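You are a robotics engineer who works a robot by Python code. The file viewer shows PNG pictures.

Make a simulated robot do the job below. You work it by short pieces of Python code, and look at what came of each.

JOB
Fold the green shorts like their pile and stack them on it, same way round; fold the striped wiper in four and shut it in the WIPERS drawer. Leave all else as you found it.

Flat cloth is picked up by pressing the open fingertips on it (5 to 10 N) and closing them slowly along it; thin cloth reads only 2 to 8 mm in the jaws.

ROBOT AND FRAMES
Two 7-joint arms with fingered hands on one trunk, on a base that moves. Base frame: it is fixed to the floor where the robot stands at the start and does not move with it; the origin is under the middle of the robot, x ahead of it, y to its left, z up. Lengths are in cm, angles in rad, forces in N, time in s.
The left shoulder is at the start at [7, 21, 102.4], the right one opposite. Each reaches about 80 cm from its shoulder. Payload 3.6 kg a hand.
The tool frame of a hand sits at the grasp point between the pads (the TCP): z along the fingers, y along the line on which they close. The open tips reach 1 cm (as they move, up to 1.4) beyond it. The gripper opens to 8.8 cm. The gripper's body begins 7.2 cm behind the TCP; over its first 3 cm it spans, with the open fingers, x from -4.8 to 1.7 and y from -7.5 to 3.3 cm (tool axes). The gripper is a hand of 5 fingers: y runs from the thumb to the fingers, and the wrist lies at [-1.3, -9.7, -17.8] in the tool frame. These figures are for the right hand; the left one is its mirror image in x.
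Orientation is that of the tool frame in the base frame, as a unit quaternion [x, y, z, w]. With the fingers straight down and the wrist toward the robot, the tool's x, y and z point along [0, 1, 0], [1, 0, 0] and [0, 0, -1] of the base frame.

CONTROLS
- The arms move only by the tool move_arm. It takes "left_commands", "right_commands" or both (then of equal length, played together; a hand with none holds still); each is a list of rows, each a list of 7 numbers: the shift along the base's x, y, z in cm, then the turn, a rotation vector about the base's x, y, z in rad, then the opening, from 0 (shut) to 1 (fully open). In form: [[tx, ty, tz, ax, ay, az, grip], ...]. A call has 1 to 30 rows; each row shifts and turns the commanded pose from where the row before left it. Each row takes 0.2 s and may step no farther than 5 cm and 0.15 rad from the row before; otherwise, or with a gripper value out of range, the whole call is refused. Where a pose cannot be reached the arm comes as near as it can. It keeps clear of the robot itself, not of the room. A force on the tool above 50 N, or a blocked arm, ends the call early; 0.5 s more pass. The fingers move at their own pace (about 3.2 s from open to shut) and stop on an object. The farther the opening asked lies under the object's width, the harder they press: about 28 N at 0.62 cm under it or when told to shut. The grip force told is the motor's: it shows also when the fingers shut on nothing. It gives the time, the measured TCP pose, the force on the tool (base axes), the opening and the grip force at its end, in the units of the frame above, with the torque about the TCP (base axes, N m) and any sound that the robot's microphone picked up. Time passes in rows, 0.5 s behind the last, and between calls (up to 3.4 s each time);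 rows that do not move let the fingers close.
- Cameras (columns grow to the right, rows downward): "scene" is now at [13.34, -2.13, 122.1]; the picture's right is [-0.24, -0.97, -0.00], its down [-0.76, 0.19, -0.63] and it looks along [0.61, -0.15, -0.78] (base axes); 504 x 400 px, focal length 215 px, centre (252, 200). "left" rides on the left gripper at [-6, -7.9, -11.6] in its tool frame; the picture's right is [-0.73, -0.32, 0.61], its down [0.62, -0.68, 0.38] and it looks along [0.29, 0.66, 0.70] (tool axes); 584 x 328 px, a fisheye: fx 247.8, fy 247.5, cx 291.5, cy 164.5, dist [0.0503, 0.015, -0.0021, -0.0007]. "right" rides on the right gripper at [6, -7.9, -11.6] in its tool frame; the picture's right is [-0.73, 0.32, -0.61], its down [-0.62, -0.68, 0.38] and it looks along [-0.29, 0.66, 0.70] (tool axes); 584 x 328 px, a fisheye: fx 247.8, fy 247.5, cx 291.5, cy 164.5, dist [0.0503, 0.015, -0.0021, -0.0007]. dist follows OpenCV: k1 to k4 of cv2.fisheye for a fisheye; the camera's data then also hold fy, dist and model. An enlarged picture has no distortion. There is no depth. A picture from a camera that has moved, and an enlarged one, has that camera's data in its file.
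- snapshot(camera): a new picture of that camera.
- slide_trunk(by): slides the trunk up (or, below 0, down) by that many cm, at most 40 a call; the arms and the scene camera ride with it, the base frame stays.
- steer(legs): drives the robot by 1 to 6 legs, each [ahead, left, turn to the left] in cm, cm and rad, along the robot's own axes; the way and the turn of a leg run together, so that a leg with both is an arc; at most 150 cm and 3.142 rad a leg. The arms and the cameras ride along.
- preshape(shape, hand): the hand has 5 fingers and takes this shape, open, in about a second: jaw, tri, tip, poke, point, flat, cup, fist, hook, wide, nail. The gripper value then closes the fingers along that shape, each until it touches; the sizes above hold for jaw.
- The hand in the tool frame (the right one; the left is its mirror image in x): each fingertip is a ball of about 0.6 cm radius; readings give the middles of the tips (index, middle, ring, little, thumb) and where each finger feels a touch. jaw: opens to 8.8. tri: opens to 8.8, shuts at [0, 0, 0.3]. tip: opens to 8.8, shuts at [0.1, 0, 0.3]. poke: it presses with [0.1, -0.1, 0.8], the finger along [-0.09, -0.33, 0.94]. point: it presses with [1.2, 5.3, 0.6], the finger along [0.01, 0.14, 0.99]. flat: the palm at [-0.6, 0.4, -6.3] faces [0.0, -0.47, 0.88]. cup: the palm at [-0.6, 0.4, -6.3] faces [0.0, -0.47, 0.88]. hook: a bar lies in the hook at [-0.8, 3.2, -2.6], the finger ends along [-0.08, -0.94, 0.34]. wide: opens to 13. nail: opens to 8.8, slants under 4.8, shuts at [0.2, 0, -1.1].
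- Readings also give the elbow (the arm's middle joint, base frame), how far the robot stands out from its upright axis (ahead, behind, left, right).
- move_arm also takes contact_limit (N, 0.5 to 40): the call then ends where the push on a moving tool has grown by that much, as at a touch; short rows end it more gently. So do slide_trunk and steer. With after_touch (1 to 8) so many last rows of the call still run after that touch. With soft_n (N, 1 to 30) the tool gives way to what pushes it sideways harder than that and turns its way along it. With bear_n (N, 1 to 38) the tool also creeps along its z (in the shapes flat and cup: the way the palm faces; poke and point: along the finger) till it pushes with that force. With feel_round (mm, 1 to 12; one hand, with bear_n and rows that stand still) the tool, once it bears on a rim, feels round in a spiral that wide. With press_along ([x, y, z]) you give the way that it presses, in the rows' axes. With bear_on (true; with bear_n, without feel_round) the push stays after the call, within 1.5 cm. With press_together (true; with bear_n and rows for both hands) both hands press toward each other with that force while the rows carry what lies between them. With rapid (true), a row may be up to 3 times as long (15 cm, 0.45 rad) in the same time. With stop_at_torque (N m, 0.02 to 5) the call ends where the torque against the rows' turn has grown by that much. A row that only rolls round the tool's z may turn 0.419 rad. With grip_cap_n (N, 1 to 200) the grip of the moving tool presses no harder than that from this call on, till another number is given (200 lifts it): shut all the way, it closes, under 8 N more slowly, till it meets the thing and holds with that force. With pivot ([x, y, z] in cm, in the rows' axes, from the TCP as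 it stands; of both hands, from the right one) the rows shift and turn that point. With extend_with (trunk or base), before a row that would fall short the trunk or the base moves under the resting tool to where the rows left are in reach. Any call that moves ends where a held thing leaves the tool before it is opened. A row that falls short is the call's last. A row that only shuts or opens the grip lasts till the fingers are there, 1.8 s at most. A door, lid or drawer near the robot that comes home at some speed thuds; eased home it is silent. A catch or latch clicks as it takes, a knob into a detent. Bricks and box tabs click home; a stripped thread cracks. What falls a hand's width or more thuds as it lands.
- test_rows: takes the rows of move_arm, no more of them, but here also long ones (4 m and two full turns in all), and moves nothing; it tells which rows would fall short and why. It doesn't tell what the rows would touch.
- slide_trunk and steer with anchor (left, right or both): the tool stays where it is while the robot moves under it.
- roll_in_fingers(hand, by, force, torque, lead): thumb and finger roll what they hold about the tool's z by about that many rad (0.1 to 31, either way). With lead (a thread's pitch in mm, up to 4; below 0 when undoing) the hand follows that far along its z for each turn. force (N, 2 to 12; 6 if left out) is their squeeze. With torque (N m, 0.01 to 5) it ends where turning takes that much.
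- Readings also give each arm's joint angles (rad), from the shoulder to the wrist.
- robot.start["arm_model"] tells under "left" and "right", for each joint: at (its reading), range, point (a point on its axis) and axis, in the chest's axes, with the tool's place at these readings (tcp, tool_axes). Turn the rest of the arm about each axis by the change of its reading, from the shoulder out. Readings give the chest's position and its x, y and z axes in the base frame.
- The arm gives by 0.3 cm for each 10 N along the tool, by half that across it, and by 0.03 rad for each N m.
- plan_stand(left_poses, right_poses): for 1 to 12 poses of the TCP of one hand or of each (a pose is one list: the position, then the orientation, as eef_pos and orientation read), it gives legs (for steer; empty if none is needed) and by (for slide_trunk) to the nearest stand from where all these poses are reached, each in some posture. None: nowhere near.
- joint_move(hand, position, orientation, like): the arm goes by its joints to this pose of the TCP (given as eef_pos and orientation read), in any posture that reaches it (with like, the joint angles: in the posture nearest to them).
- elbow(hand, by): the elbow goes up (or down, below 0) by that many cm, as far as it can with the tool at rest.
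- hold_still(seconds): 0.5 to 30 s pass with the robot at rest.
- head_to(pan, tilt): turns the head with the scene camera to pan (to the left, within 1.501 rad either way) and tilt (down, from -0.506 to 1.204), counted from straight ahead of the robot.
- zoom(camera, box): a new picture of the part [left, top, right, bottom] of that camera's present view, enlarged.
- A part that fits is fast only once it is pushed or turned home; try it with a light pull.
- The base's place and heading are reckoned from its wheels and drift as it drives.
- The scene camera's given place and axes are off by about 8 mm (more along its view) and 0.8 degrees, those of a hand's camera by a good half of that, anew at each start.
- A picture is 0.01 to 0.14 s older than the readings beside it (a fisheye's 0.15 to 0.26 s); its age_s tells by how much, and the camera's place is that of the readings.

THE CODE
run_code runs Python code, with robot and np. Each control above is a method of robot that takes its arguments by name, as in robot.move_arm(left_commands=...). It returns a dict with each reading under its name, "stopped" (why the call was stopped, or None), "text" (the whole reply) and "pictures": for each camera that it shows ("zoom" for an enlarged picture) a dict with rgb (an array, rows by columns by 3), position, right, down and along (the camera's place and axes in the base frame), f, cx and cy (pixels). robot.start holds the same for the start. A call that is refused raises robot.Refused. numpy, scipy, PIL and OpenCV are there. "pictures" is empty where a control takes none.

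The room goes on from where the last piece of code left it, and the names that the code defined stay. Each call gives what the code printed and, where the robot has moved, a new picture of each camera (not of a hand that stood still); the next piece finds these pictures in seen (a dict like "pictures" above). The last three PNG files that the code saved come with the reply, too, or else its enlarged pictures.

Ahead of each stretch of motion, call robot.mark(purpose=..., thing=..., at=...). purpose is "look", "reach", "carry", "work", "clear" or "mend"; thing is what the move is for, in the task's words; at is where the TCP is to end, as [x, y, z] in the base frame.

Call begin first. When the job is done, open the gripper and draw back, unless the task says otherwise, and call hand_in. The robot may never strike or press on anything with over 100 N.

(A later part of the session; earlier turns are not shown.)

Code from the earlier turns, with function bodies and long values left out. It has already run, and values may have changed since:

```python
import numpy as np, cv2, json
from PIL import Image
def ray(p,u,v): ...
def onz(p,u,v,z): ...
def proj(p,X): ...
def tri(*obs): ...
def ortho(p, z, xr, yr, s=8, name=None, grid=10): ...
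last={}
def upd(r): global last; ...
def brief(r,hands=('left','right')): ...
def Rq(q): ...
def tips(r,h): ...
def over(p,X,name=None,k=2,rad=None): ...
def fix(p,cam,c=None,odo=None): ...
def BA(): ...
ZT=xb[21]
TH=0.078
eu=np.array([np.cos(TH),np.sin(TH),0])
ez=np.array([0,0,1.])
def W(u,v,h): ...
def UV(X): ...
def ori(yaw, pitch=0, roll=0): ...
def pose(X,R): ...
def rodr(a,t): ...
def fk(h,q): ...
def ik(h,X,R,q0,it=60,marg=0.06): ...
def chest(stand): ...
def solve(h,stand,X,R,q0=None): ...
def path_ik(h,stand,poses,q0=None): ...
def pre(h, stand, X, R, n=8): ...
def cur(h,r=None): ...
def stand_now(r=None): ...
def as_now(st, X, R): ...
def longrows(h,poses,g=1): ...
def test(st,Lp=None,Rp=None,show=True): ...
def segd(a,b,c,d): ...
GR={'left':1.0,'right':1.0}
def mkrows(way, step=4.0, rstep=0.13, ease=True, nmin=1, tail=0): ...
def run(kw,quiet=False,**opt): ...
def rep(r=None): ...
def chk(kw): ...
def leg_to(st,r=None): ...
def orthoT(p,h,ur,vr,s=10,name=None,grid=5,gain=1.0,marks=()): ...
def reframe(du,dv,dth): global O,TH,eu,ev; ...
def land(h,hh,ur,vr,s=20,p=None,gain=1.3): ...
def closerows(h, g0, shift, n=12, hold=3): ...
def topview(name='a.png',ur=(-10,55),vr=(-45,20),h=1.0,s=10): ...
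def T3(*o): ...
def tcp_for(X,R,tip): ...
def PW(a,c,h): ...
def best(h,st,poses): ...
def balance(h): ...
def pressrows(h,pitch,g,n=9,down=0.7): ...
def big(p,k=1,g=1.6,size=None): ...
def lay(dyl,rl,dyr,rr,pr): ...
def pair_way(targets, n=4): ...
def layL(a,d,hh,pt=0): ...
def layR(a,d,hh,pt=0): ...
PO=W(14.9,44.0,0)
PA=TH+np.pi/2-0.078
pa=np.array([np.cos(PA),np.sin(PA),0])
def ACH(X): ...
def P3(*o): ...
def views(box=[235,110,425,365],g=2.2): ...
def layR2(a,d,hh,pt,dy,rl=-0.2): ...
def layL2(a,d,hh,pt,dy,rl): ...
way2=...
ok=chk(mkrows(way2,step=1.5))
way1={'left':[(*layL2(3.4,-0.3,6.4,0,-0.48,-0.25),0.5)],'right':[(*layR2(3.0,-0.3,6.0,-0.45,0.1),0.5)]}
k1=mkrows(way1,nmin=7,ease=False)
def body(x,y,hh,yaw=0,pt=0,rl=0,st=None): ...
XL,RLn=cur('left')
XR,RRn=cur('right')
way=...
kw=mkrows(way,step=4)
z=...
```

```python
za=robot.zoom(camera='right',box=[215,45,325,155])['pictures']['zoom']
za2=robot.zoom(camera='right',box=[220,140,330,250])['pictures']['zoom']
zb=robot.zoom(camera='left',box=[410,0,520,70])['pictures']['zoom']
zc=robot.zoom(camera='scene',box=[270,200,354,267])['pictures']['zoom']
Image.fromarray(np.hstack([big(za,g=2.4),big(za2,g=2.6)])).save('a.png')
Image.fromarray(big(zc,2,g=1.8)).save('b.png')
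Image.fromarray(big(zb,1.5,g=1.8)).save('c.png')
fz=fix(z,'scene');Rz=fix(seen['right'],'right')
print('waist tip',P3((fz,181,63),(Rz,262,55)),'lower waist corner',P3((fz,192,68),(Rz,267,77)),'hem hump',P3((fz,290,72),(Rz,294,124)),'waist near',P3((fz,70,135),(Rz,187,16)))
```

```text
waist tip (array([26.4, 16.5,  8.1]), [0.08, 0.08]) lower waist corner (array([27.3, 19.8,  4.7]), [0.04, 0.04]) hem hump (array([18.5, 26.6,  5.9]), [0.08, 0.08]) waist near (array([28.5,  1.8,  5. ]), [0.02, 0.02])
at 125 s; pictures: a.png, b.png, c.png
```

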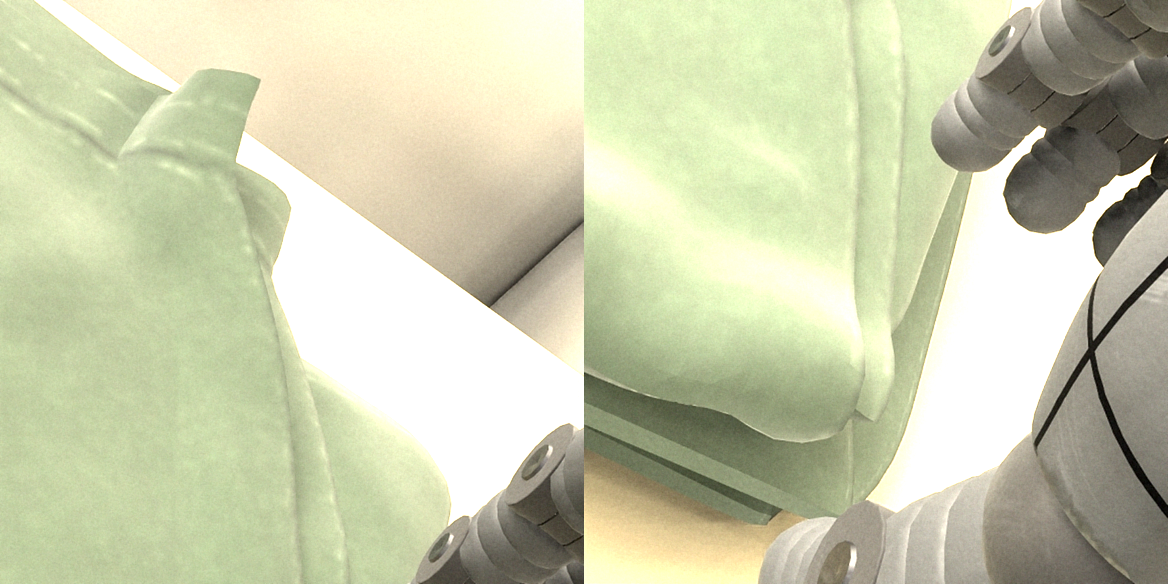

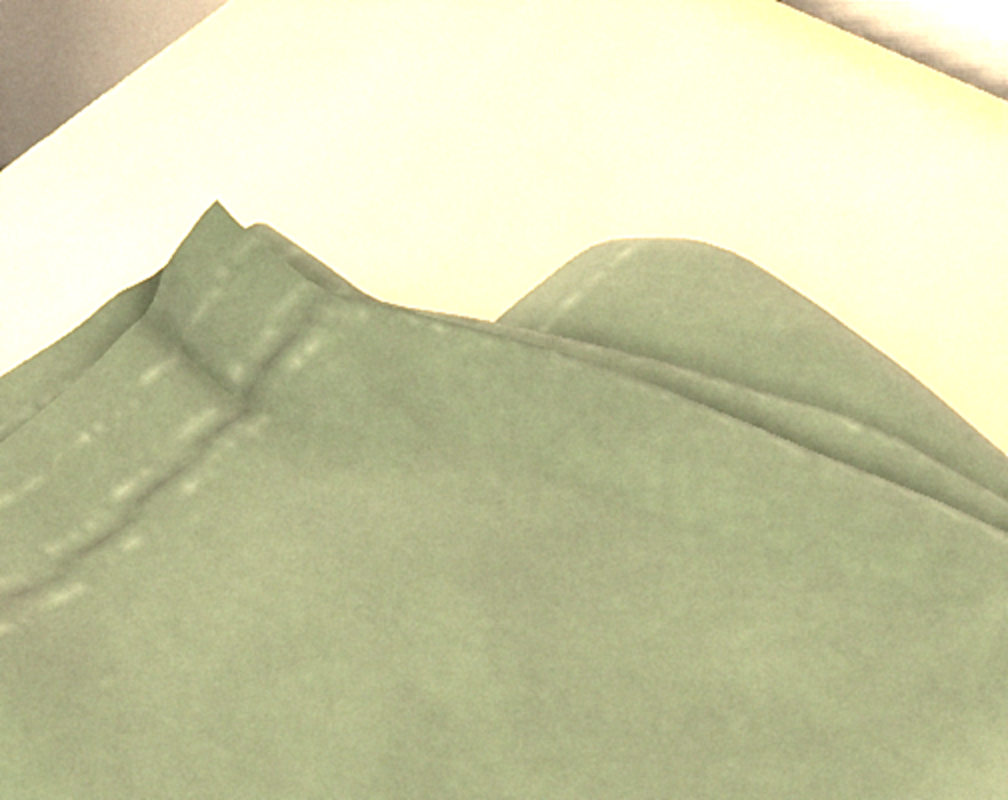

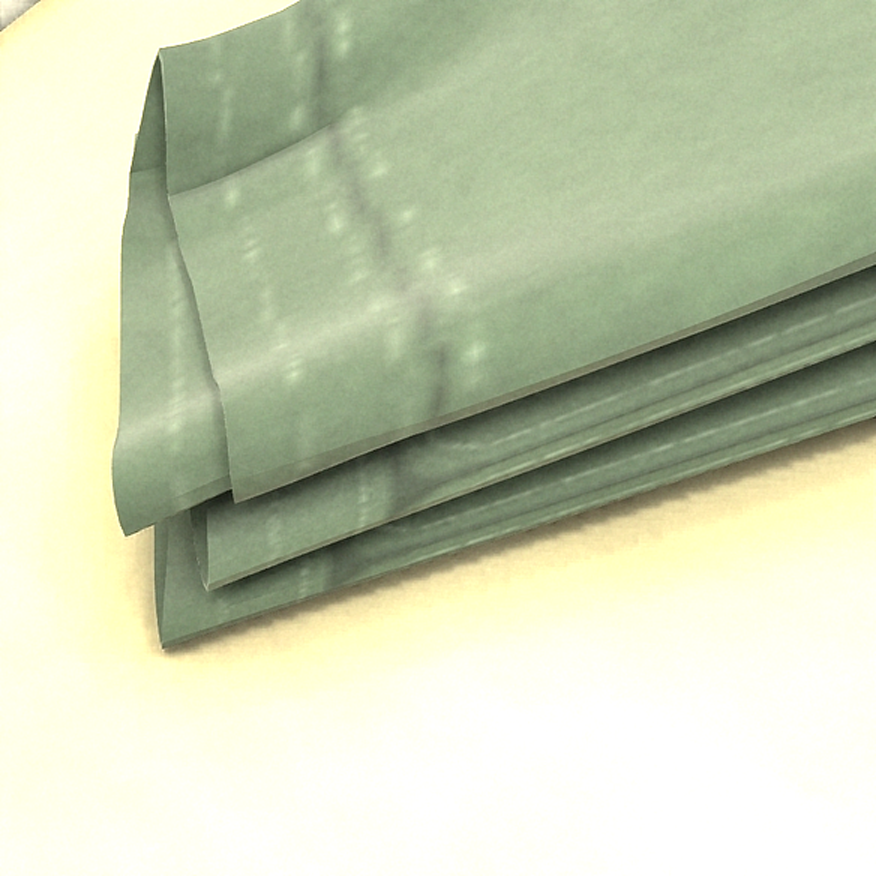

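```python
Rs=ori(PA-0.35,0,-0.12)
way={'right':[(PW(10,14,14),ori(PA-0.3,-0.05,-0.1),0.3),(PW(23.5,10,10),Rs,0.15),(PW(24.3,10.8,7.0),Rs,0.15),(PW(24.3,15.3,6.2),Rs,0.15)]}
kw=mkrows(way,step=2.8)
if chk(kw):
    robot.mark(purpose='work',thing='green shorts',at=list(map(float,way['right'][-1][0])))
    r=run(kw,quiet=True)
    r=run(dict(right_commands=[[0,0,0,0,0,0,0.15]]*10),bear_n=5);print(ACH(r['right_eef_pos']))
```

```text
15 rows: every row is in reach
t 131.6 stopped None stand [-21.85  30.09   0.68 112.8 ]
   left uvh [-8.56 82.13 16.98] F [-0.1, -0.8, 0.0] open 5.12 gf 0.1 elbow [-47.  76.  32.]
   right uvh [32.15 67.01  5.1 ] F [-0.6, 0.2, 5.8] open 1.22 gf 0.0 elbow [24. 29. 23.]
    left_mean force [-0.04, -0.85, -0.11]
    right_mean force [-0.43, 0.15, 1.8]
    right joints allow a turn about the tool's z of [1.571, -1.047]
[24.3 15.4  5.1]
at 132 s; pictures: scene, right
```

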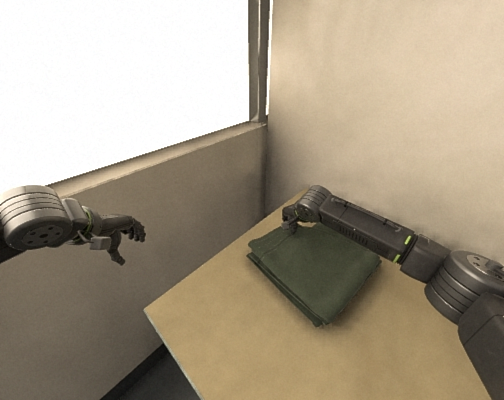

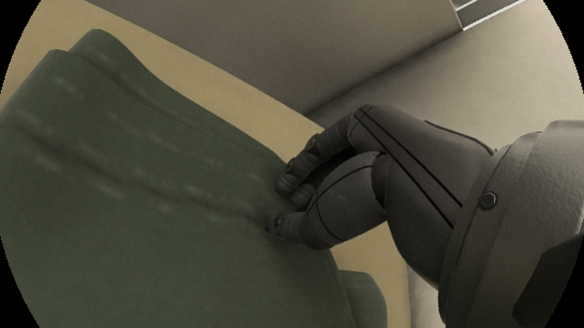

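```python
for Rs2 in (ori(PA-0.2,0,-0.15),ori(PA-0.35,0,-0.15),ori(PA-0.5,0,-0.25)):
    way={'right':[(PW(23.5,16.5,9),Rs,0.15),(PW(18.5,25.5,10),Rs2,0.15)]}
    kw=mkrows(way,step=2.8)
    if chk(kw): break
robot.mark(purpose='work',thing='green shorts',at=list(map(float,way['right'][-1][0])))
r=run(kw)
z=robot.zoom(camera='right',box=[90,30,390,328])['pictures']['zoom'];Image.fromarray(big(z,1.7,2.0)).save('a.png')
```

```text
7 rows: every row is in reach
t 133.5 stopped None stand [-21.84  30.09   0.68 112.79]
   left uvh [-8.5  82.13 16.98] F [-0.9, -0.5, -0.1] open 5.12 gf 0.0 elbow [-47.  76.  32.]
   right uvh [41.87 60.37  9.71] F [-0.4, -0.1, -0.2] open 1.34 gf 0.0 elbow [26. 24. 26.]
    right joints allow a turn about the tool's z of [1.92, -0.698]
at 133 s; pictures: scene, right, a.png
```

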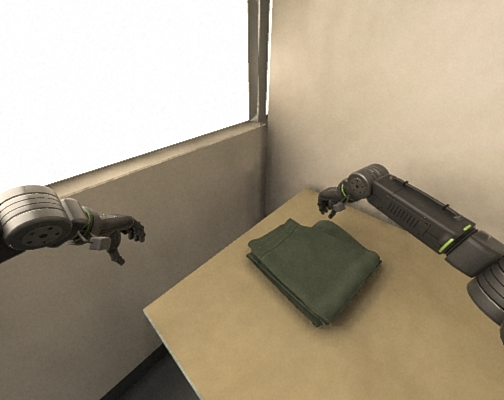

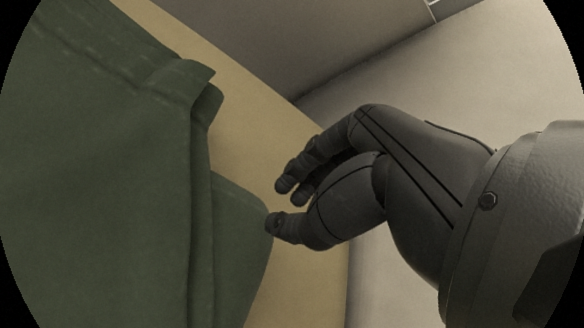

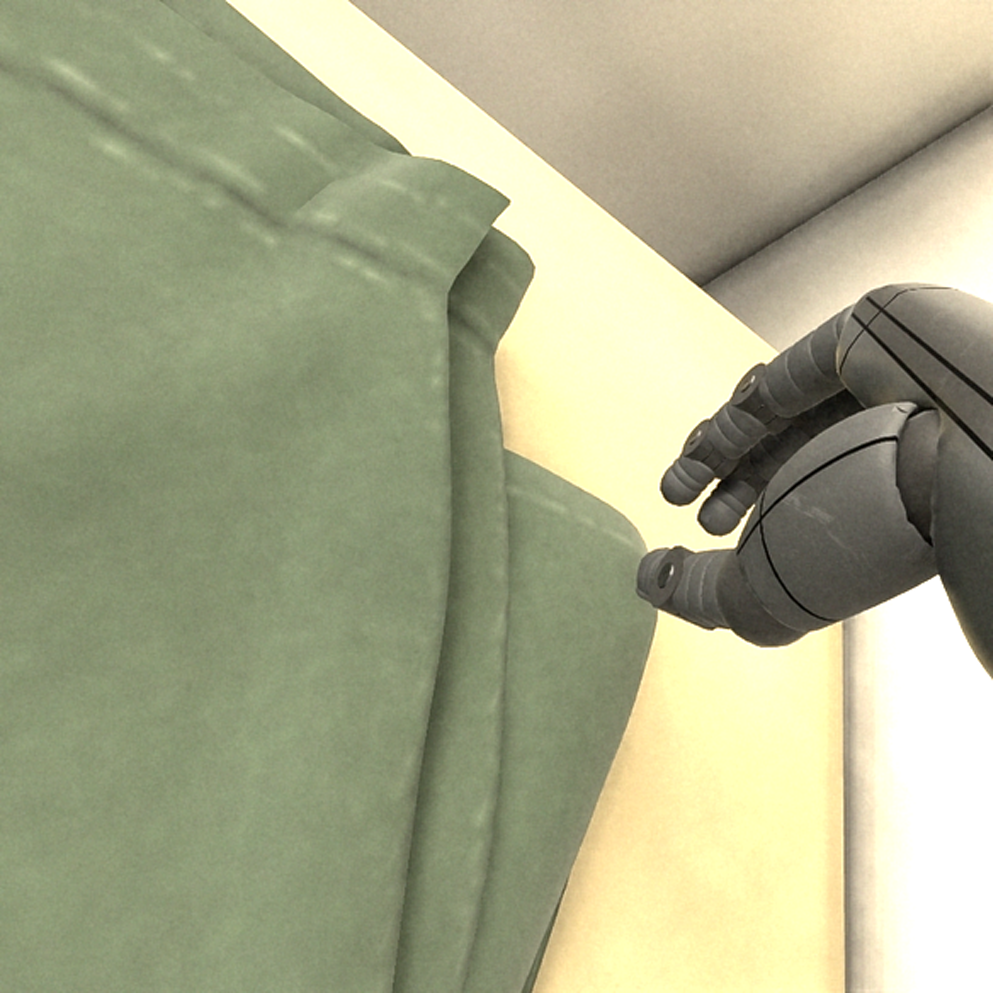

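```python
way={'right':[(PW(17,24.3,7),Rs2,0.15),(PW(17.2,24.8,5.6),Rs2,0.15)]}
kw=mkrows(way,step=1.6)
if chk(kw):
    robot.mark(purpose='work',thing='green shorts',at=list(map(float,PW(17.2,24.8,4.5))))
    r=run(kw,quiet=True)
    r=run(dict(right_commands=[[0,0,0,0,0,0,0.15]]*10),bear_n=4);print(ACH(r['right_eef_pos']))
    z=robot.zoom(camera='right',box=[90,30,390,328])['pictures']['zoom'];Image.fromarray(big(z,1.7,2.0)).save('a.png')
```

```text
5 rows: every row is in reach
t 137.4 stopped None stand [-21.84  30.09   0.68 112.83]
   left uvh [-8.53 82.14 16.97] F [-0.8, -0.2, -0.1] open 5.12 gf 0.0 elbow [-47.  76.  32.]
   right uvh [41.   59.18  5.14] F [-0.5, 0.1, 2.6] open 1.41 gf 0.1 elbow [26. 23. 24.]
    left_mean force [-0.6, -0.35, 0.0]
    right_mean force [-0.33, -0.15, 1.77]
    right joints allow a turn about the tool's z of [1.92, -0.873]
[17.2 24.8  5.1]
at 138 s; pictures: scene, right, a.png
```

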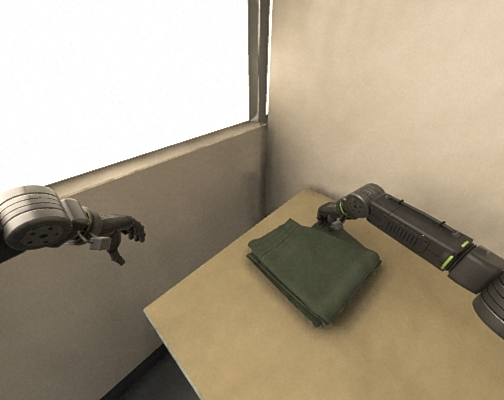

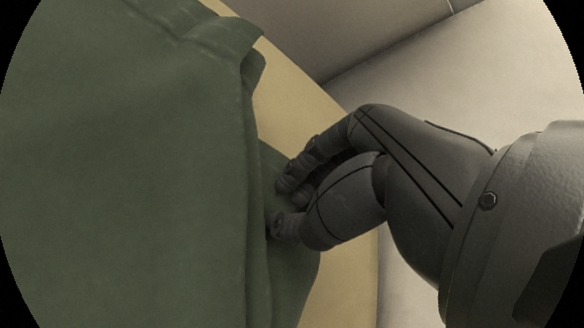

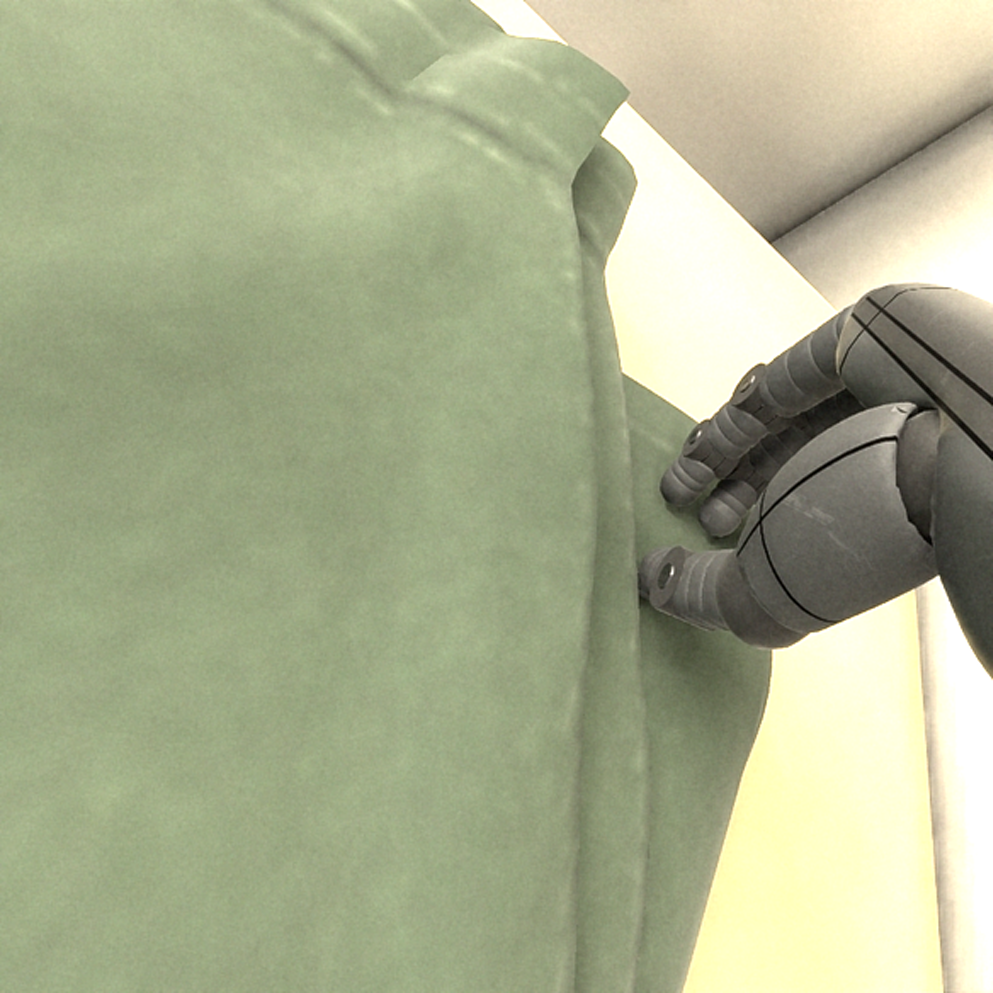

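```python
XR,RRn=cur('right')
way={'right':[(XR+np.array([0,0,6]),RRn,0.2),(*body(54,-8,16,0.3),0.4),(*body(46,-26,16,0.1),0.5)]}
kw=mkrows(way,step=4)
if chk(kw):
    robot.mark(purpose='clear',thing='green shorts',at=list(map(float,way['right'][-1][0])))
    r=run(kw)
    z=robot.zoom(camera='scene',box=[225,195,400,334])['pictures']['zoom'];Image.fromarray(big(z,2)).save('a.png')
```

```text
14 rows: every row is in reach
t 141.2 stopped None stand [-21.85  30.09   0.68 112.62]
   left uvh [-8.46 82.12 16.97] F [-0.5, -0.4, 0.0] open 5.12 gf 0.1 elbow [-47.  77.  32.]
   right uvh [30.3  38.78 15.95] F [-0.4, -0.2, 0.3] open 4.35 gf 0.1 elbow [23.  2. 32.]
    right joints allow a turn about the tool's z of [0.349, -2.094]
at 141 s; pictures: scene, right, a.png
```

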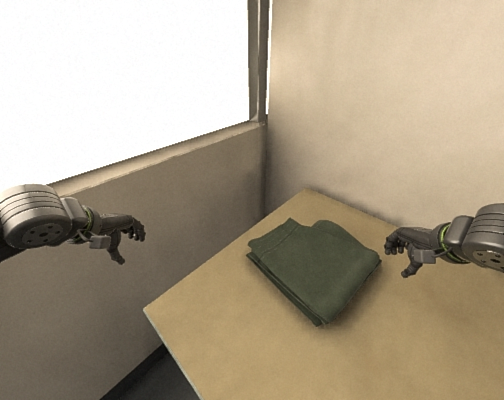

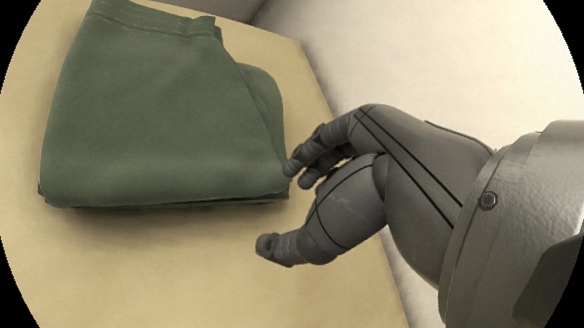

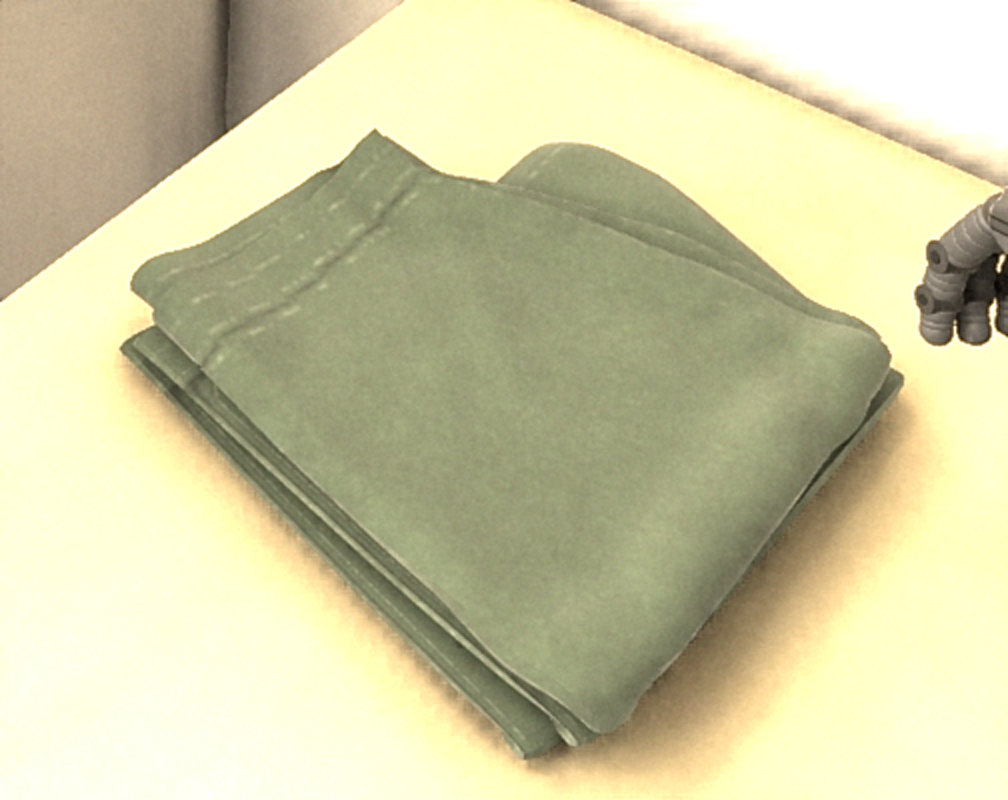

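```python
robot.mark(purpose='reach',thing='striped wiper',at=list(map(float,W(4,-80,16))))
r=upd(robot.steer(legs=[leg_to((-40,-55,0.0))]))
r=upd(robot.head_to(pan=0.0,tilt=0.9));rep()
sw=robot.snapshot(camera='scene')['pictures']['scene']
orthoT(fix(sw,'scene'),0.2,(-25,45),(-95,-25),s=12,name='a.png');
```

```text
t 147.5 stopped None stand [-38.54 -54.93   0.   112.62]
   left uvh [  4.32 -22.78  16.99] F [0.2, -0.6, -0.1] open 5.12 gf 0.0 elbow [-29.  -3.  32.]
   right uvh [  7.64 -80.85  15.93] F [-0.1, -0.3, -0.2] open 4.35 gf 0.1 elbow [ -21. -105.   32.]
at 148 s; pictures: scene, right, left, a.png
```

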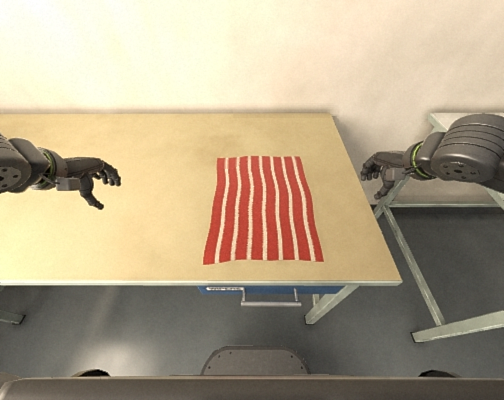

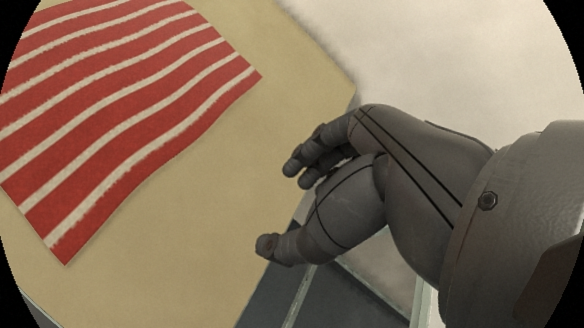

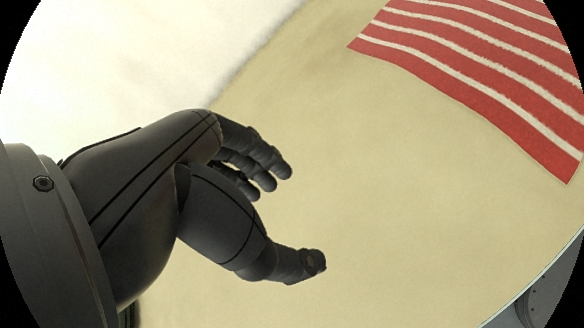

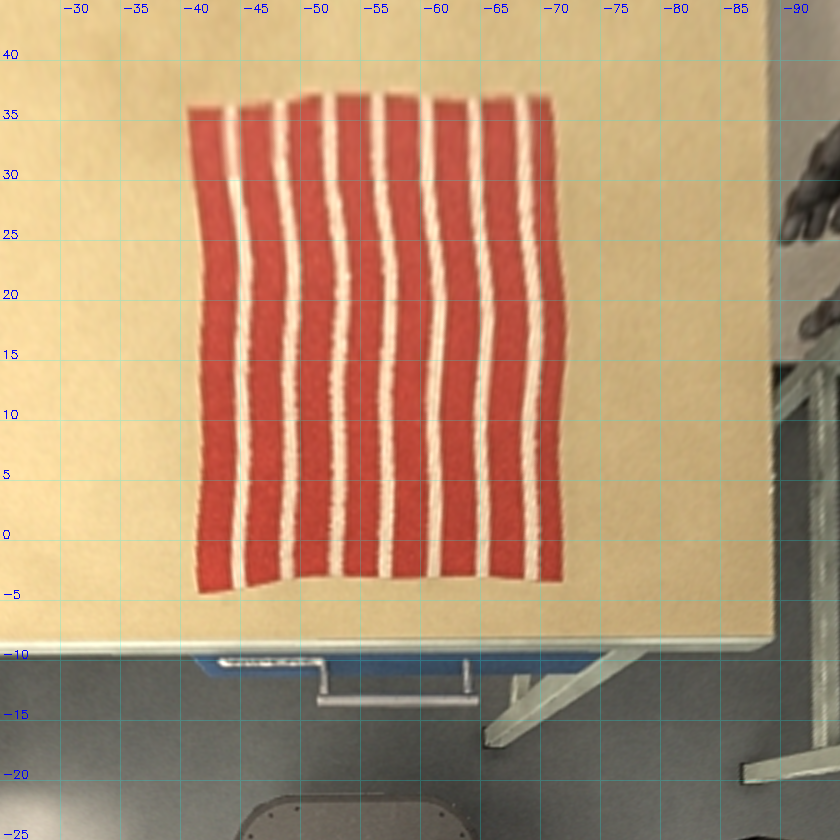

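```python
sW,LW,RW=fix(sw,'scene'),fix(seen['left'],'left'),fix(seen['right'],'right')
for n,a,b in (('NL',(203,265),(LW,568,184)),('FL',(217,158),(LW,346,46)),('NR',(324,262),(RW,66,266)),('FR',(301,156),(RW,262,75))):
    print(n,T3((sW,*a),b),UV(onz(sW,*a,ZT+0.2)).round(1),UV(onz(*b,ZT+0.2)).round(1))
zh=robot.zoom(camera='scene',box=[185,255,345,335])['pictures']['zoom'];Image.fromarray(big(zh,2,1.2)).save('b.png')
a=orthoT(LW,0.2,(-10,42),(-60,-30),s=12);b=orthoT(RW,0.2,(-10,42),(-85,-55),s=12)
Image.fromarray(np.hstack([a,b])).save('a.png')
UW=16.3;VL,VR=-43.8,-70.0;half=(VL-VR)/2
def pairpose(cu,cv,ang,hh,half,pt=0,dyl=0,dyr=0,ptl=None):
    d=np.array([-np.sin(ang),np.cos(ang)])*half
    return (W(cu+d[0],cv+d[1],hh),ori(TH+ang+dyl,pt if ptl is None else ptl)),(W(cu-d[0],cv-d[1],hh),ori(TH+ang+dyr,pt))
for ang in (0.6,0.8,-0.6,-0.8):
  for pt in (-0.6,-0.3):
    cu,cv=12,-56;f=np.array([np.cos(ang),np.sin(ang)])
    seq=[pairpose(UW,-57,0,1,half),pairpose(UW,-57,0,21,half),pairpose(*(np.array([cu,cv])+11*f),ang,20,half),pairpose(cu,cv,ang,10,half,pt/2),pairpose(*(np.array([cu,cv])-9*f),ang,2.5,half,pt),pairpose(*(np.array([cu,cv])-15*f),ang,3,half,pt)]
    print(ang,pt,test(stand_now(),[s[0] for s in seq],[s[1] for s in seq],show=False)[:260])
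```

```text
NL (array([ -4.9, -41.8,   0.7]), [0.08, 0.08]) [ -4.6 -41.7   0.2] [ -5.  -41.9   0.2]
FL (array([ 35.3, -40.8,   0.6]), [0.05, 0.05]) [ 35.8 -40.7   0.2] [ 36.  -41.    0.2]
NR (array([ -3.6, -71.9,   0.2]), [0.0, 0.0]) [ -3.6 -71.9   0.2] [ -3.6 -71.9   0.2]
FR (array([ 35. , -71. ,   1.7]), [0.12, 0.12]) [ 36.9 -71.6   0.2] [ 36.8 -70.7   0.2]
0.6 -0.6 left hand would fall short: row 5, 6 (row 5: joint 6, 7 at its end (1 is at the shoulder); short by 7.8 cm and 0.209 rad; no clear posture reaches the last pose from here; it does with the base -7.1 cm ahead and -7.1 to the left; it does with the tool turned b
0.6 -0.3 left hand would fall short: row 5, 6 (row 5: joint 6, 7 at its end (1 is at the shoulder); short by 3.1 cm and 0.052 rad; the last pose is in reach with the trunk moved by -15.0 cm; with extend_with the robot looks for a place from which the rows are in reach)
0.8 -0.6 left hand would fall short: row 5, 6 (row 5: the arm would meet the robot's body; short by 9.1 cm and 0.227 rad; no clear posture reaches the last pose from here; it does with the base 0.0 cm ahead and -20.0 to the left; with extend_with the robot looks for a 
0.8 -0.3 left hand would fall short: row 5, 6 (row 5: joint 6, 7 at its end (1 is at the shoulder); short by 4.1 cm and 0.052 rad; no clear posture reaches the last pose from here; it does with the base -7.1 cm ahead and -7.1 to the left and the trunk moved by -15.0; i
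-0.6 -0.6 right hand would fall short: row 5, 6 (row 5: joint 6, 7 at its end (1 is at the shoulder); short by 8.4 cm and 0.209 rad; the last pose is in reach with the trunk moved by 15.0 cm; with extend_with the robot looks for a place from which the rows are in reach)
-0.6 -0.3 right hand would fall short: row 5, 6 (row 5: joint 6, 7 at its end (1 is at the shoulder); short by 4.0 cm and 0.052 rad; the last pose is in reach with the trunk moved by -15.0 cm; with extend_with the robot looks for a place from which the rows are in reach
-0.8 -0.6 right hand would fall short: row 5, 6 (row 5: joint 6, 7 at its end (1 is at the shoulder); short by 8.7 cm and 0.209 rad; no clear posture reaches the last pose from here; it does with the base 0.0 cm ahead and 20.0 to the left; with extend_with the robot loo
-0.8 -0.3 right hand would fall short: row 5, 6 (row 5: joint 6, 7 at its end (1 is at the shoulder); short by 5.0 cm and 0.07 rad; no clear posture reaches the last pose from here; it does with the base 0.0 cm ahead and 10.0 to the left and the trunk moved by -15.0; it
at 148 s; pictures: scene, b.png, a.png
```

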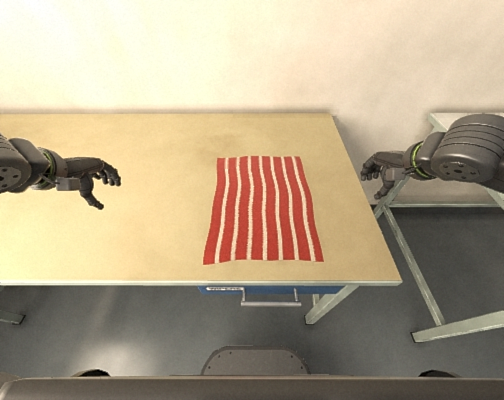

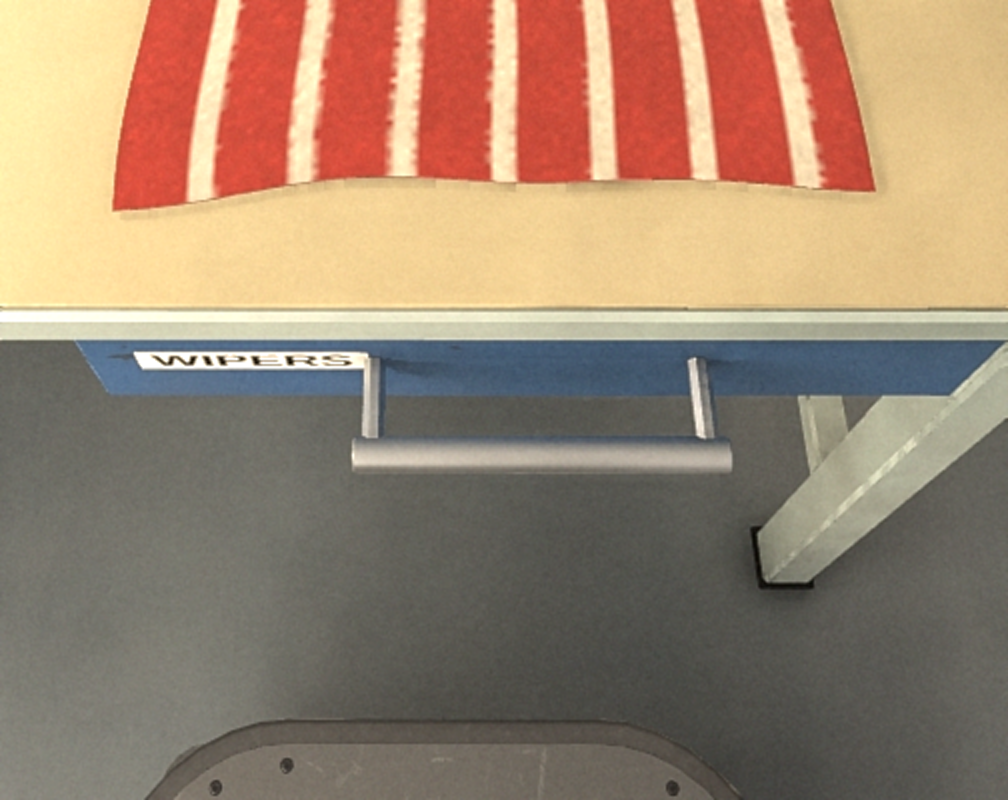

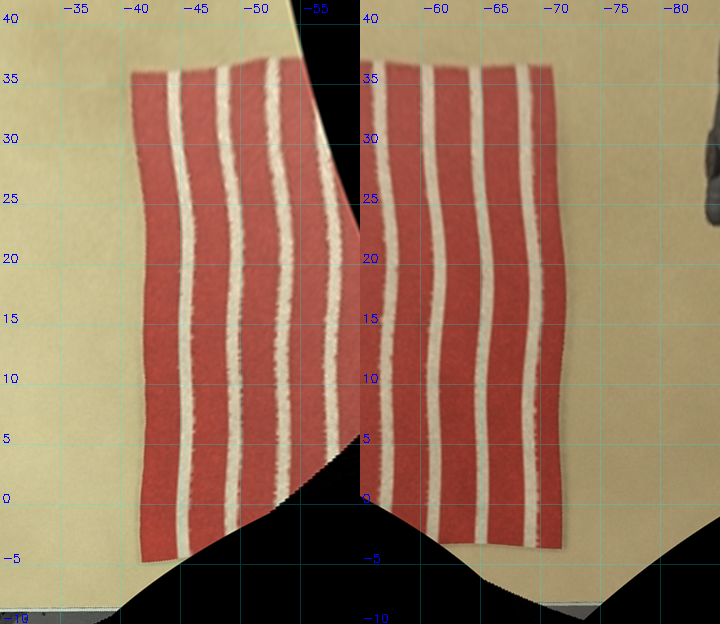

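```python
half=13.1;ANG=0.038;CV=-57.0;CU=15.95
for st in (stand_now(),(-46,-55,0,112.6)):
  for pt in (-0.6,-0.4,-0.2):
    seq=[pairpose(CU,CV,ANG,1,half),pairpose(CU,CV,0,21.5,half),pairpose(7,CV,0,11,half,pt/2),pairpose(-2.5,CV,0,2.3,half,pt),pairpose(-8,CV,0,2.5,half,pt)]
    print(np.round(st,1),pt,test(st,[s[0] for s in seq],[s[1] for s in seq],show=False)[:200])
```

```text
[-38.5 -54.9   0.  112.6] -0.6 left hand would fall short: row 4, 5 (row 4: joint 3, 4, 6 at its end (1 is at the shoulder); short by 9.6 cm and 0.209 rad; the last pose is in reach with the trunk moved by 5.0 cm; with extend_with 
[-38.5 -54.9   0.  112.6] -0.4 left hand would fall short: row 4, 5 (row 4: joint 4, 6 at its end (1 is at the shoulder); short by 7.6 cm and 0.122 rad; the last pose is in reach with the trunk moved by 10.0 cm; with extend_with th
[-38.5 -54.9   0.  112.6] -0.2 left hand would fall short: row 4, 5 (row 4: joint 4, 6 at its end (1 is at the shoulder); short by 5.0 cm and 0.035 rad; the last pose is in reach with the trunk moved by 10.0 cm; with extend_with th
[-46.  -55.    0.  112.6] -0.6 left hand would fall short: row 4, 5 (row 4: joint 3, 6 at its end (1 is at the shoulder); short by 5.3 cm and 0.157 rad; another posture of the arm reaches the last pose; with extend_with the robot l
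[-46.  -55.    0.  112.6] -0.4 left hand would fall short: row 4, 5 (row 4: joint 3, 6 at its end (1 is at the shoulder); short by 2.2 cm and 0.035 rad; the last pose is in reach with the trunk moved by 5.0 cm; with extend_with the
[-46.  -55.    0.  112.6] -0.2 left hand would fall short: row 5 (row 5: joint 3, 4, 6 at its end (1 is at the shoulder); short by 0.7 cm and 0.0 rad; the last pose is in reach with the trunk moved by 5.0 cm; with extend_with the r
at 148 s; pictures: scene
```

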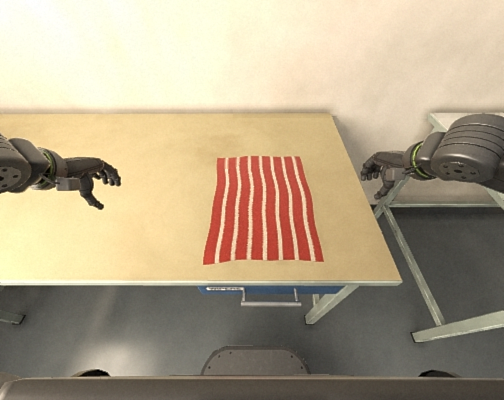

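```python
zf=fix(zh,'scene')
for hh in (-8,-9,-10): print(hh,[UV(onz(zf,u/2,v/2,ZT+hh)).round(1) for u,v in ((352,455),(732,456),(372,360),(698,360))])
print([UV(onz(zf,u/2,v/2,ZT-15)).round(1) for u,v in ((107,394),(950,395))],[UV(onz(zf,u/2,v/2,ZT)).round(1) for u,v in ((20,308),(1000,307))])
for u0 in (-50,-53,-55):
  st=(u0,-55,0,112.6)
  for pt in (-0.55,-0.35):
    seq=[pairpose(CU,CV,ANG,1,half),pairpose(CU,CV,0,21.5,half),pairpose(7,CV,0,11,half,pt/2),pairpose(-2.5,CV,0,2.3,half,pt),pairpose(-8,CV,0,2.5,half,pt*0.6)]
    print(np.round(st,1),pt,test(st,[s[0] for s in seq],[s[1] for s in seq],show=False)[:130].replace('\n',' '))
st=(-54,-55,0,112.6)
for yaw in (0,0.3):
  for rl0,rl1 in ((0,0),(-0.4,-0.4),(-0.8,-0.8),(0.5,0.5)):
    for p0,p1 in ((0,0),(-0.3,0.3),(0,0.6)):
        Rp=[(W(-12,-62,5),ori(TH+yaw,p0,rl0))]+[(W(-12-30*f,-62,-9),ori(TH+yaw,p0+(p1-p0)*f,rl0+(rl1-rl0)*f)) for f in (0,.2,.4,.6,.8,1)]
        print(yaw,rl0,p0,p1,test(st,None,Rp,show=False)[:110].replace('\n',' '))
print(ori(0,0,-0.8).as_matrix().round(2))
```

```text
-8 [array([-11.6, -51. ,  -8. ]), array([-11.5, -66.6,  -8. ]), array([ -7.8, -51.7,  -8. ]), array([ -7.7, -65.6,  -8. ])]
-9 [array([-11.4, -51. ,  -9. ]), array([-11.3, -66.8,  -9. ]), array([ -7.6, -51.7,  -9. ]), array([ -7.4, -65.8,  -9. ])]
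-10 [array([-11.1, -50.9, -10. ]), array([-11.1, -67. , -10. ]), array([ -7.3, -51.6, -10. ]), array([ -7.2, -66. , -10. ])]
[array([ -7.4, -39. , -15. ]), array([ -7.2, -78.6, -15. ])] [array([ -8.3, -38.6,   0. ]), array([ -8. , -75.8,   0. ])]
[-50.  -55.    0.  112.6] -0.55 left hand would fall short: row 4, 5 (row 4: joint 3, 6 at its end (1 is at the shoulder); short by 2.9 cm and 0.07 rad; another p
[-50.  -55.    0.  112.6] -0.35 every row is in reach
[-53.  -55.    0.  112.6] -0.55 every row is in reach
[-53.  -55.    0.  112.6] -0.35 every row is in reach
[-55.  -55.    0.  112.6] -0.55 every row is in reach
[-55.  -55.    0.  112.6] -0.35 every row is in reach
0 0 0 0 right hand would fall short: row 4, 5, 6, 7 (row 4: joint 3, 6 at its end (1 is at the shoulder); short by 2.2
0 0 -0.3 0.3 right hand would fall short: row 2, 3, 4, 5, 6, 7 (row 2: joint 3, 6 at its end (1 is at the shoulder); short 
0 0 0 0.6 every row is in reach
0 -0.4 0 0 right hand would fall short: row 4, 5, 6, 7 (row 4: joint 3, 6 at its end (1 is at the shoulder); short by 3.1
0 -0.4 -0.3 0.3 right hand would fall short: row 2, 3, 4, 5, 6, 7 (row 2: joint 3, 6 at its end (1 is at the shoulder); short 
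0 -0.4 0 0.6 every row is in reach
0 -0.8 0 0 right hand would fall short: row 2, 3, 4, 5, 6, 7 (row 2: joint 3, 6 at its end (1 is at the shoulder); short 
0 -0.8 -0.3 0.3 right hand would fall short: row 1, 2, 3, 4, 5, 6, 7 (row 1: the arm would meet the robot's body; short by 3.1
0 -0.8 0 0.6 right hand would fall short: row 2, 3, 4, 5, 6, 7 (row 2: joint 3, 6 at its end (1 is at the shoulder); short 
0 0.5 0 0 every row is in reach
0 0.5 -0.3 0.3 right hand would fall short: row 7 (row 7: joint 4 at its end (1 is at the shoulder); short by 5.0 cm and 0.08
0 0.5 0 0.6 right hand would fall short: row 7 (row 7: joint 4 at its end (1 is at the shoulder); short by 4.1 cm and 0.07
0.3 0 0 0 right hand would fall short: row 5, 6, 7 (row 5: joint 3, 6 at its end (1 is at the shoulder); short by 4.9 cm
0.3 0 -0.3 0.3 right hand would fall short: row 7 (row 7: joint 4, 6 at its end (1 is at the shoulder); short by 5.1 cm and 0
0.3 0 0 0.6 every row is in reach
0.3 -0.4 0 0 right hand would fall short: row 4, 5, 6, 7 (row 4: joint 3, 6 at its end (1 is at the shoulder); short by 6.1
0.3 -0.4 -0.3 0.3 right hand would fall short: row 2, 3, 4, 5, 6, 7 (row 2: joint 3, 6 at its end (1 is at the shoulder); short 
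0.3 -0.4 0 0.6 right hand would fall short: row 7 (row 7: the arm would meet the robot's body; short by 0.9 cm and 0.017 rad;
0.3 -0.8 0 0 right hand would fall short: row 2, 3, 4, 5, 6, 7 (row 2: joint 3, 6 at its end (1 is at the shoulder); short 
0.3 -0.8 -0.3 0.3 right hand would fall short: row 1, 2, 3, 4, 5, 6, 7 (row 1: the arm would meet the robot's body; short by 2.8
0.3 -0.8 0 0.6 right hand would fall short: row 2, 3, 4, 5, 6, 7 (row 2: joint 3, 6 at its end (1 is at the shoulder); short 
0.3 0.5 0 0 every row is in reach
0.3 0.5 -0.3 0.3 right hand would fall short: row 7 (row 7: joint 4 at its end (1 is at the shoulder); short by 3.7 cm and 0.07
0.3 0.5 0 0.6 every row is in reach
[[ 0.    1.    0.  ]
 [ 0.7   0.   -0.72]
 [-0.72  0.   -0.7 ]]
at 148 s; pictures: scene
```

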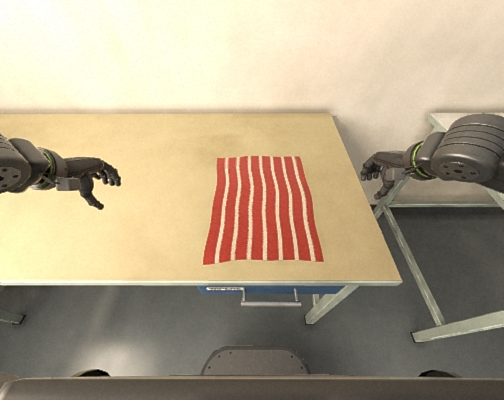

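```python
robot.mark(purpose='reach',thing='striped wiper',at=list(map(float,W(16.4,-70.1,2.6))))
r=upd(robot.steer(legs=[leg_to((-53,-55.5,0.0))]));rep()
pl,pr_=pairpose(CU,CV,ANG,2.6,half,-0.035)
pl1,pr1=pairpose(CU-2,CV,ANG,7,half+1,-0.035)
way={'left':[(*pl1,0.6),(*pl,0.6)],'right':[(*pr1,0.6),(*pr_,0.6)]}
kw=mkrows(way,step=3.8)
if chk(kw):
    r=run(kw)
    Lp=robot.snapshot(camera='left')['pictures']['left'];Rp=robot.snapshot(camera='right')['pictures']['right']
    Image.fromarray(np.hstack([land('left',0.3,(4,40),(-60,-35),p=Lp,gain=1),land('right',0.3,(4,40),(-78,-53),p=Rp,gain=1)])).save('a.png')
    topview('b.png',ur=(-15,45),vr=(-90,-25),h=0.3)
```

```text
t 149.3 stopped None stand [-53.11 -55.78  -0.   112.63]
   left uvh [ -9.82 -23.63  17.07] F [0.0, -0.4, -0.4] open 5.12 gf 0.1 elbow [-43.  -4.  32.]
   right uvh [ -6.97 -81.73  16.01] F [-0.4, -0.3, -0.1] open 4.35 gf 0.0 elbow [ -36. -106.   32.]
11 rows: every row is in reach
t 152.9 stopped None stand [-53.12 -55.78  -0.   112.6 ]
   left uvh [ 15.56 -43.91   2.54] F [-0.5, -0.4, 0.3] open 5.12 gf 0.0 elbow [-16. -26.  32.]
   right uvh [ 16.58 -70.     2.59] F [-0.5, 0.1, 0.3] open 5.15 gf 0.0 elbow [-18. -88.  27.]
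    left joints allow a turn about the tool's z of [0.349, -1.047]
    right joints allow a turn about the tool's z of [1.222, -1.047]
at 153 s; pictures: scene, right, left, a.png, b.png
```

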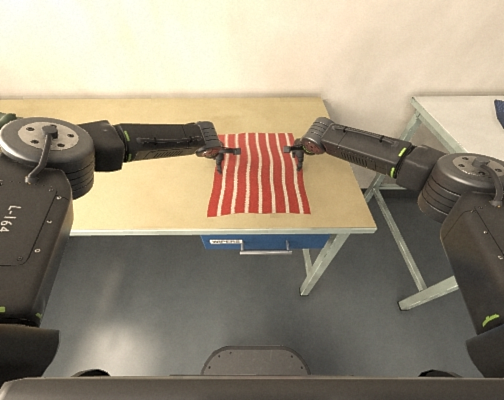

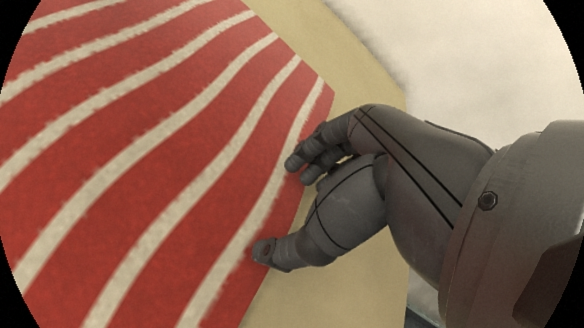

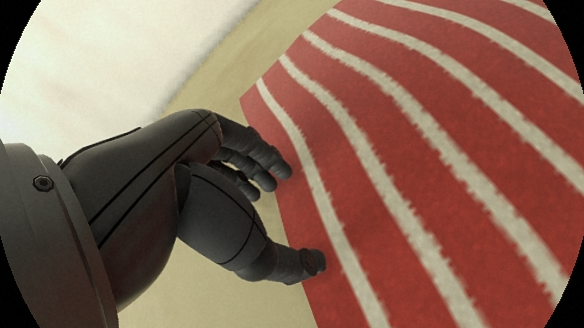

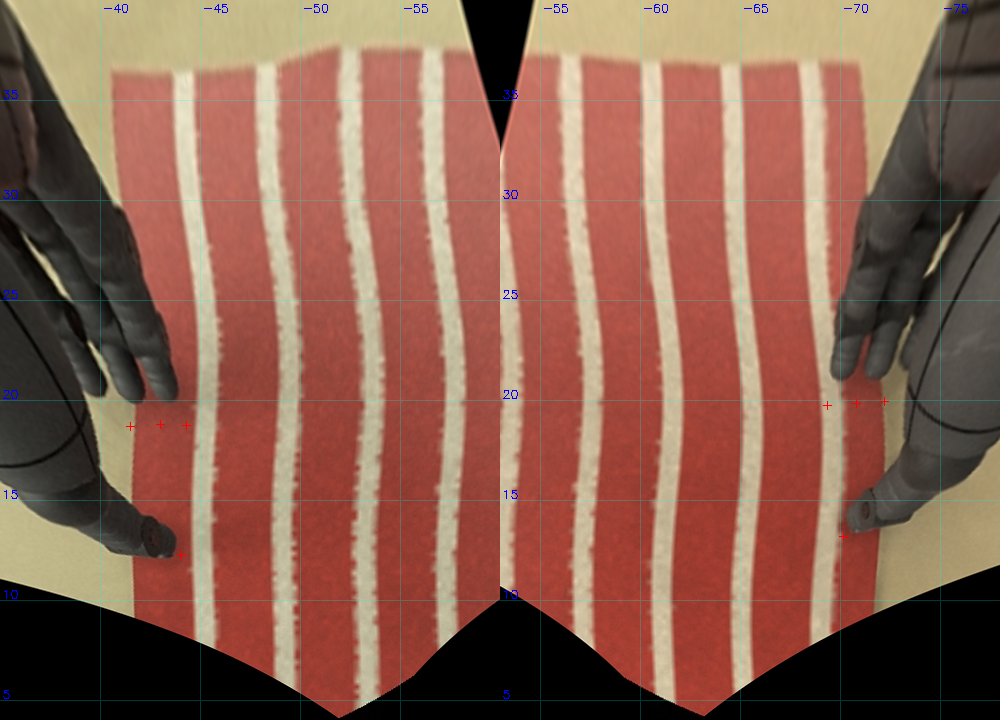

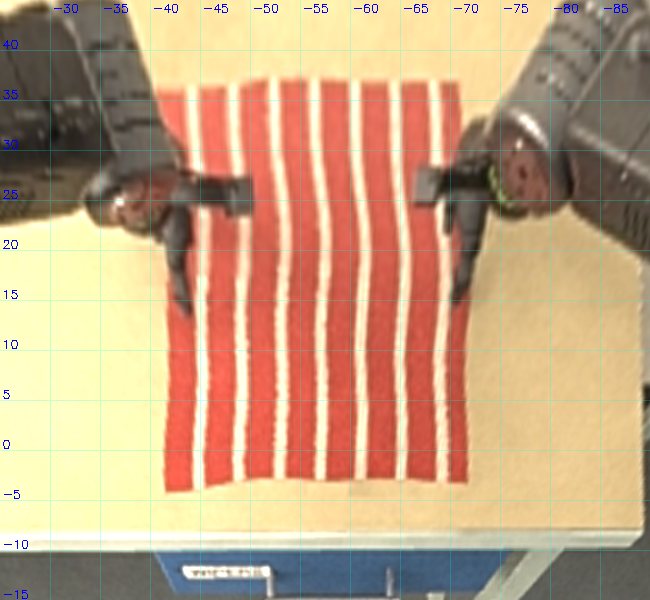

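```python
robot.mark(purpose='work',thing='striped wiper',at=list(map(float,W(16.8,-70,1.2))))
def first(h,du,down,g,n=8): 
    d=du*eu-down*ez
    return [[*map(float,d),0,0,0,g]]+[[0,0,0,0,0,0,g]]*n
r=run(dict(left_commands=first('left',0.4,0.7,0.6),right_commands=first('right',0.2,0.7,0.6)),bear_n=7)
balance('left');balance('right')
```

```text
t 155.4 stopped None stand [-53.12 -55.78  -0.   112.61]
   left uvh [ 15.98 -43.96   1.43] F [1.2, 0.2, 6.2] open 5.18 gf 0.1 elbow [-16. -27.  31.]
   right uvh [ 16.82 -70.02   1.49] F [1.6, -0.1, 8.9] open 5.44 gf 0.0 elbow [-17. -87.  26.]
    left_mean force [0.57, 0.16, 6.2]
    right_mean force [0.78, 0.04, 6.55]
    left joints allow a turn about the tool's z of [0.349, -1.047]
    right joints allow a turn about the tool's z of [1.047, -1.047]
left F tool [ 0.1  1.4 -6.2] T tool [0.186 0.048 0.002] centre of pressure along y (cm) -3.0 along x 0.8
right F tool [-0.3  1.8 -8.9] T tool [ 0.261  0.006 -0.03 ] centre of pressure along y (cm) -2.9 along x 0.1
at 155 s; pictures: scene, right, left
```

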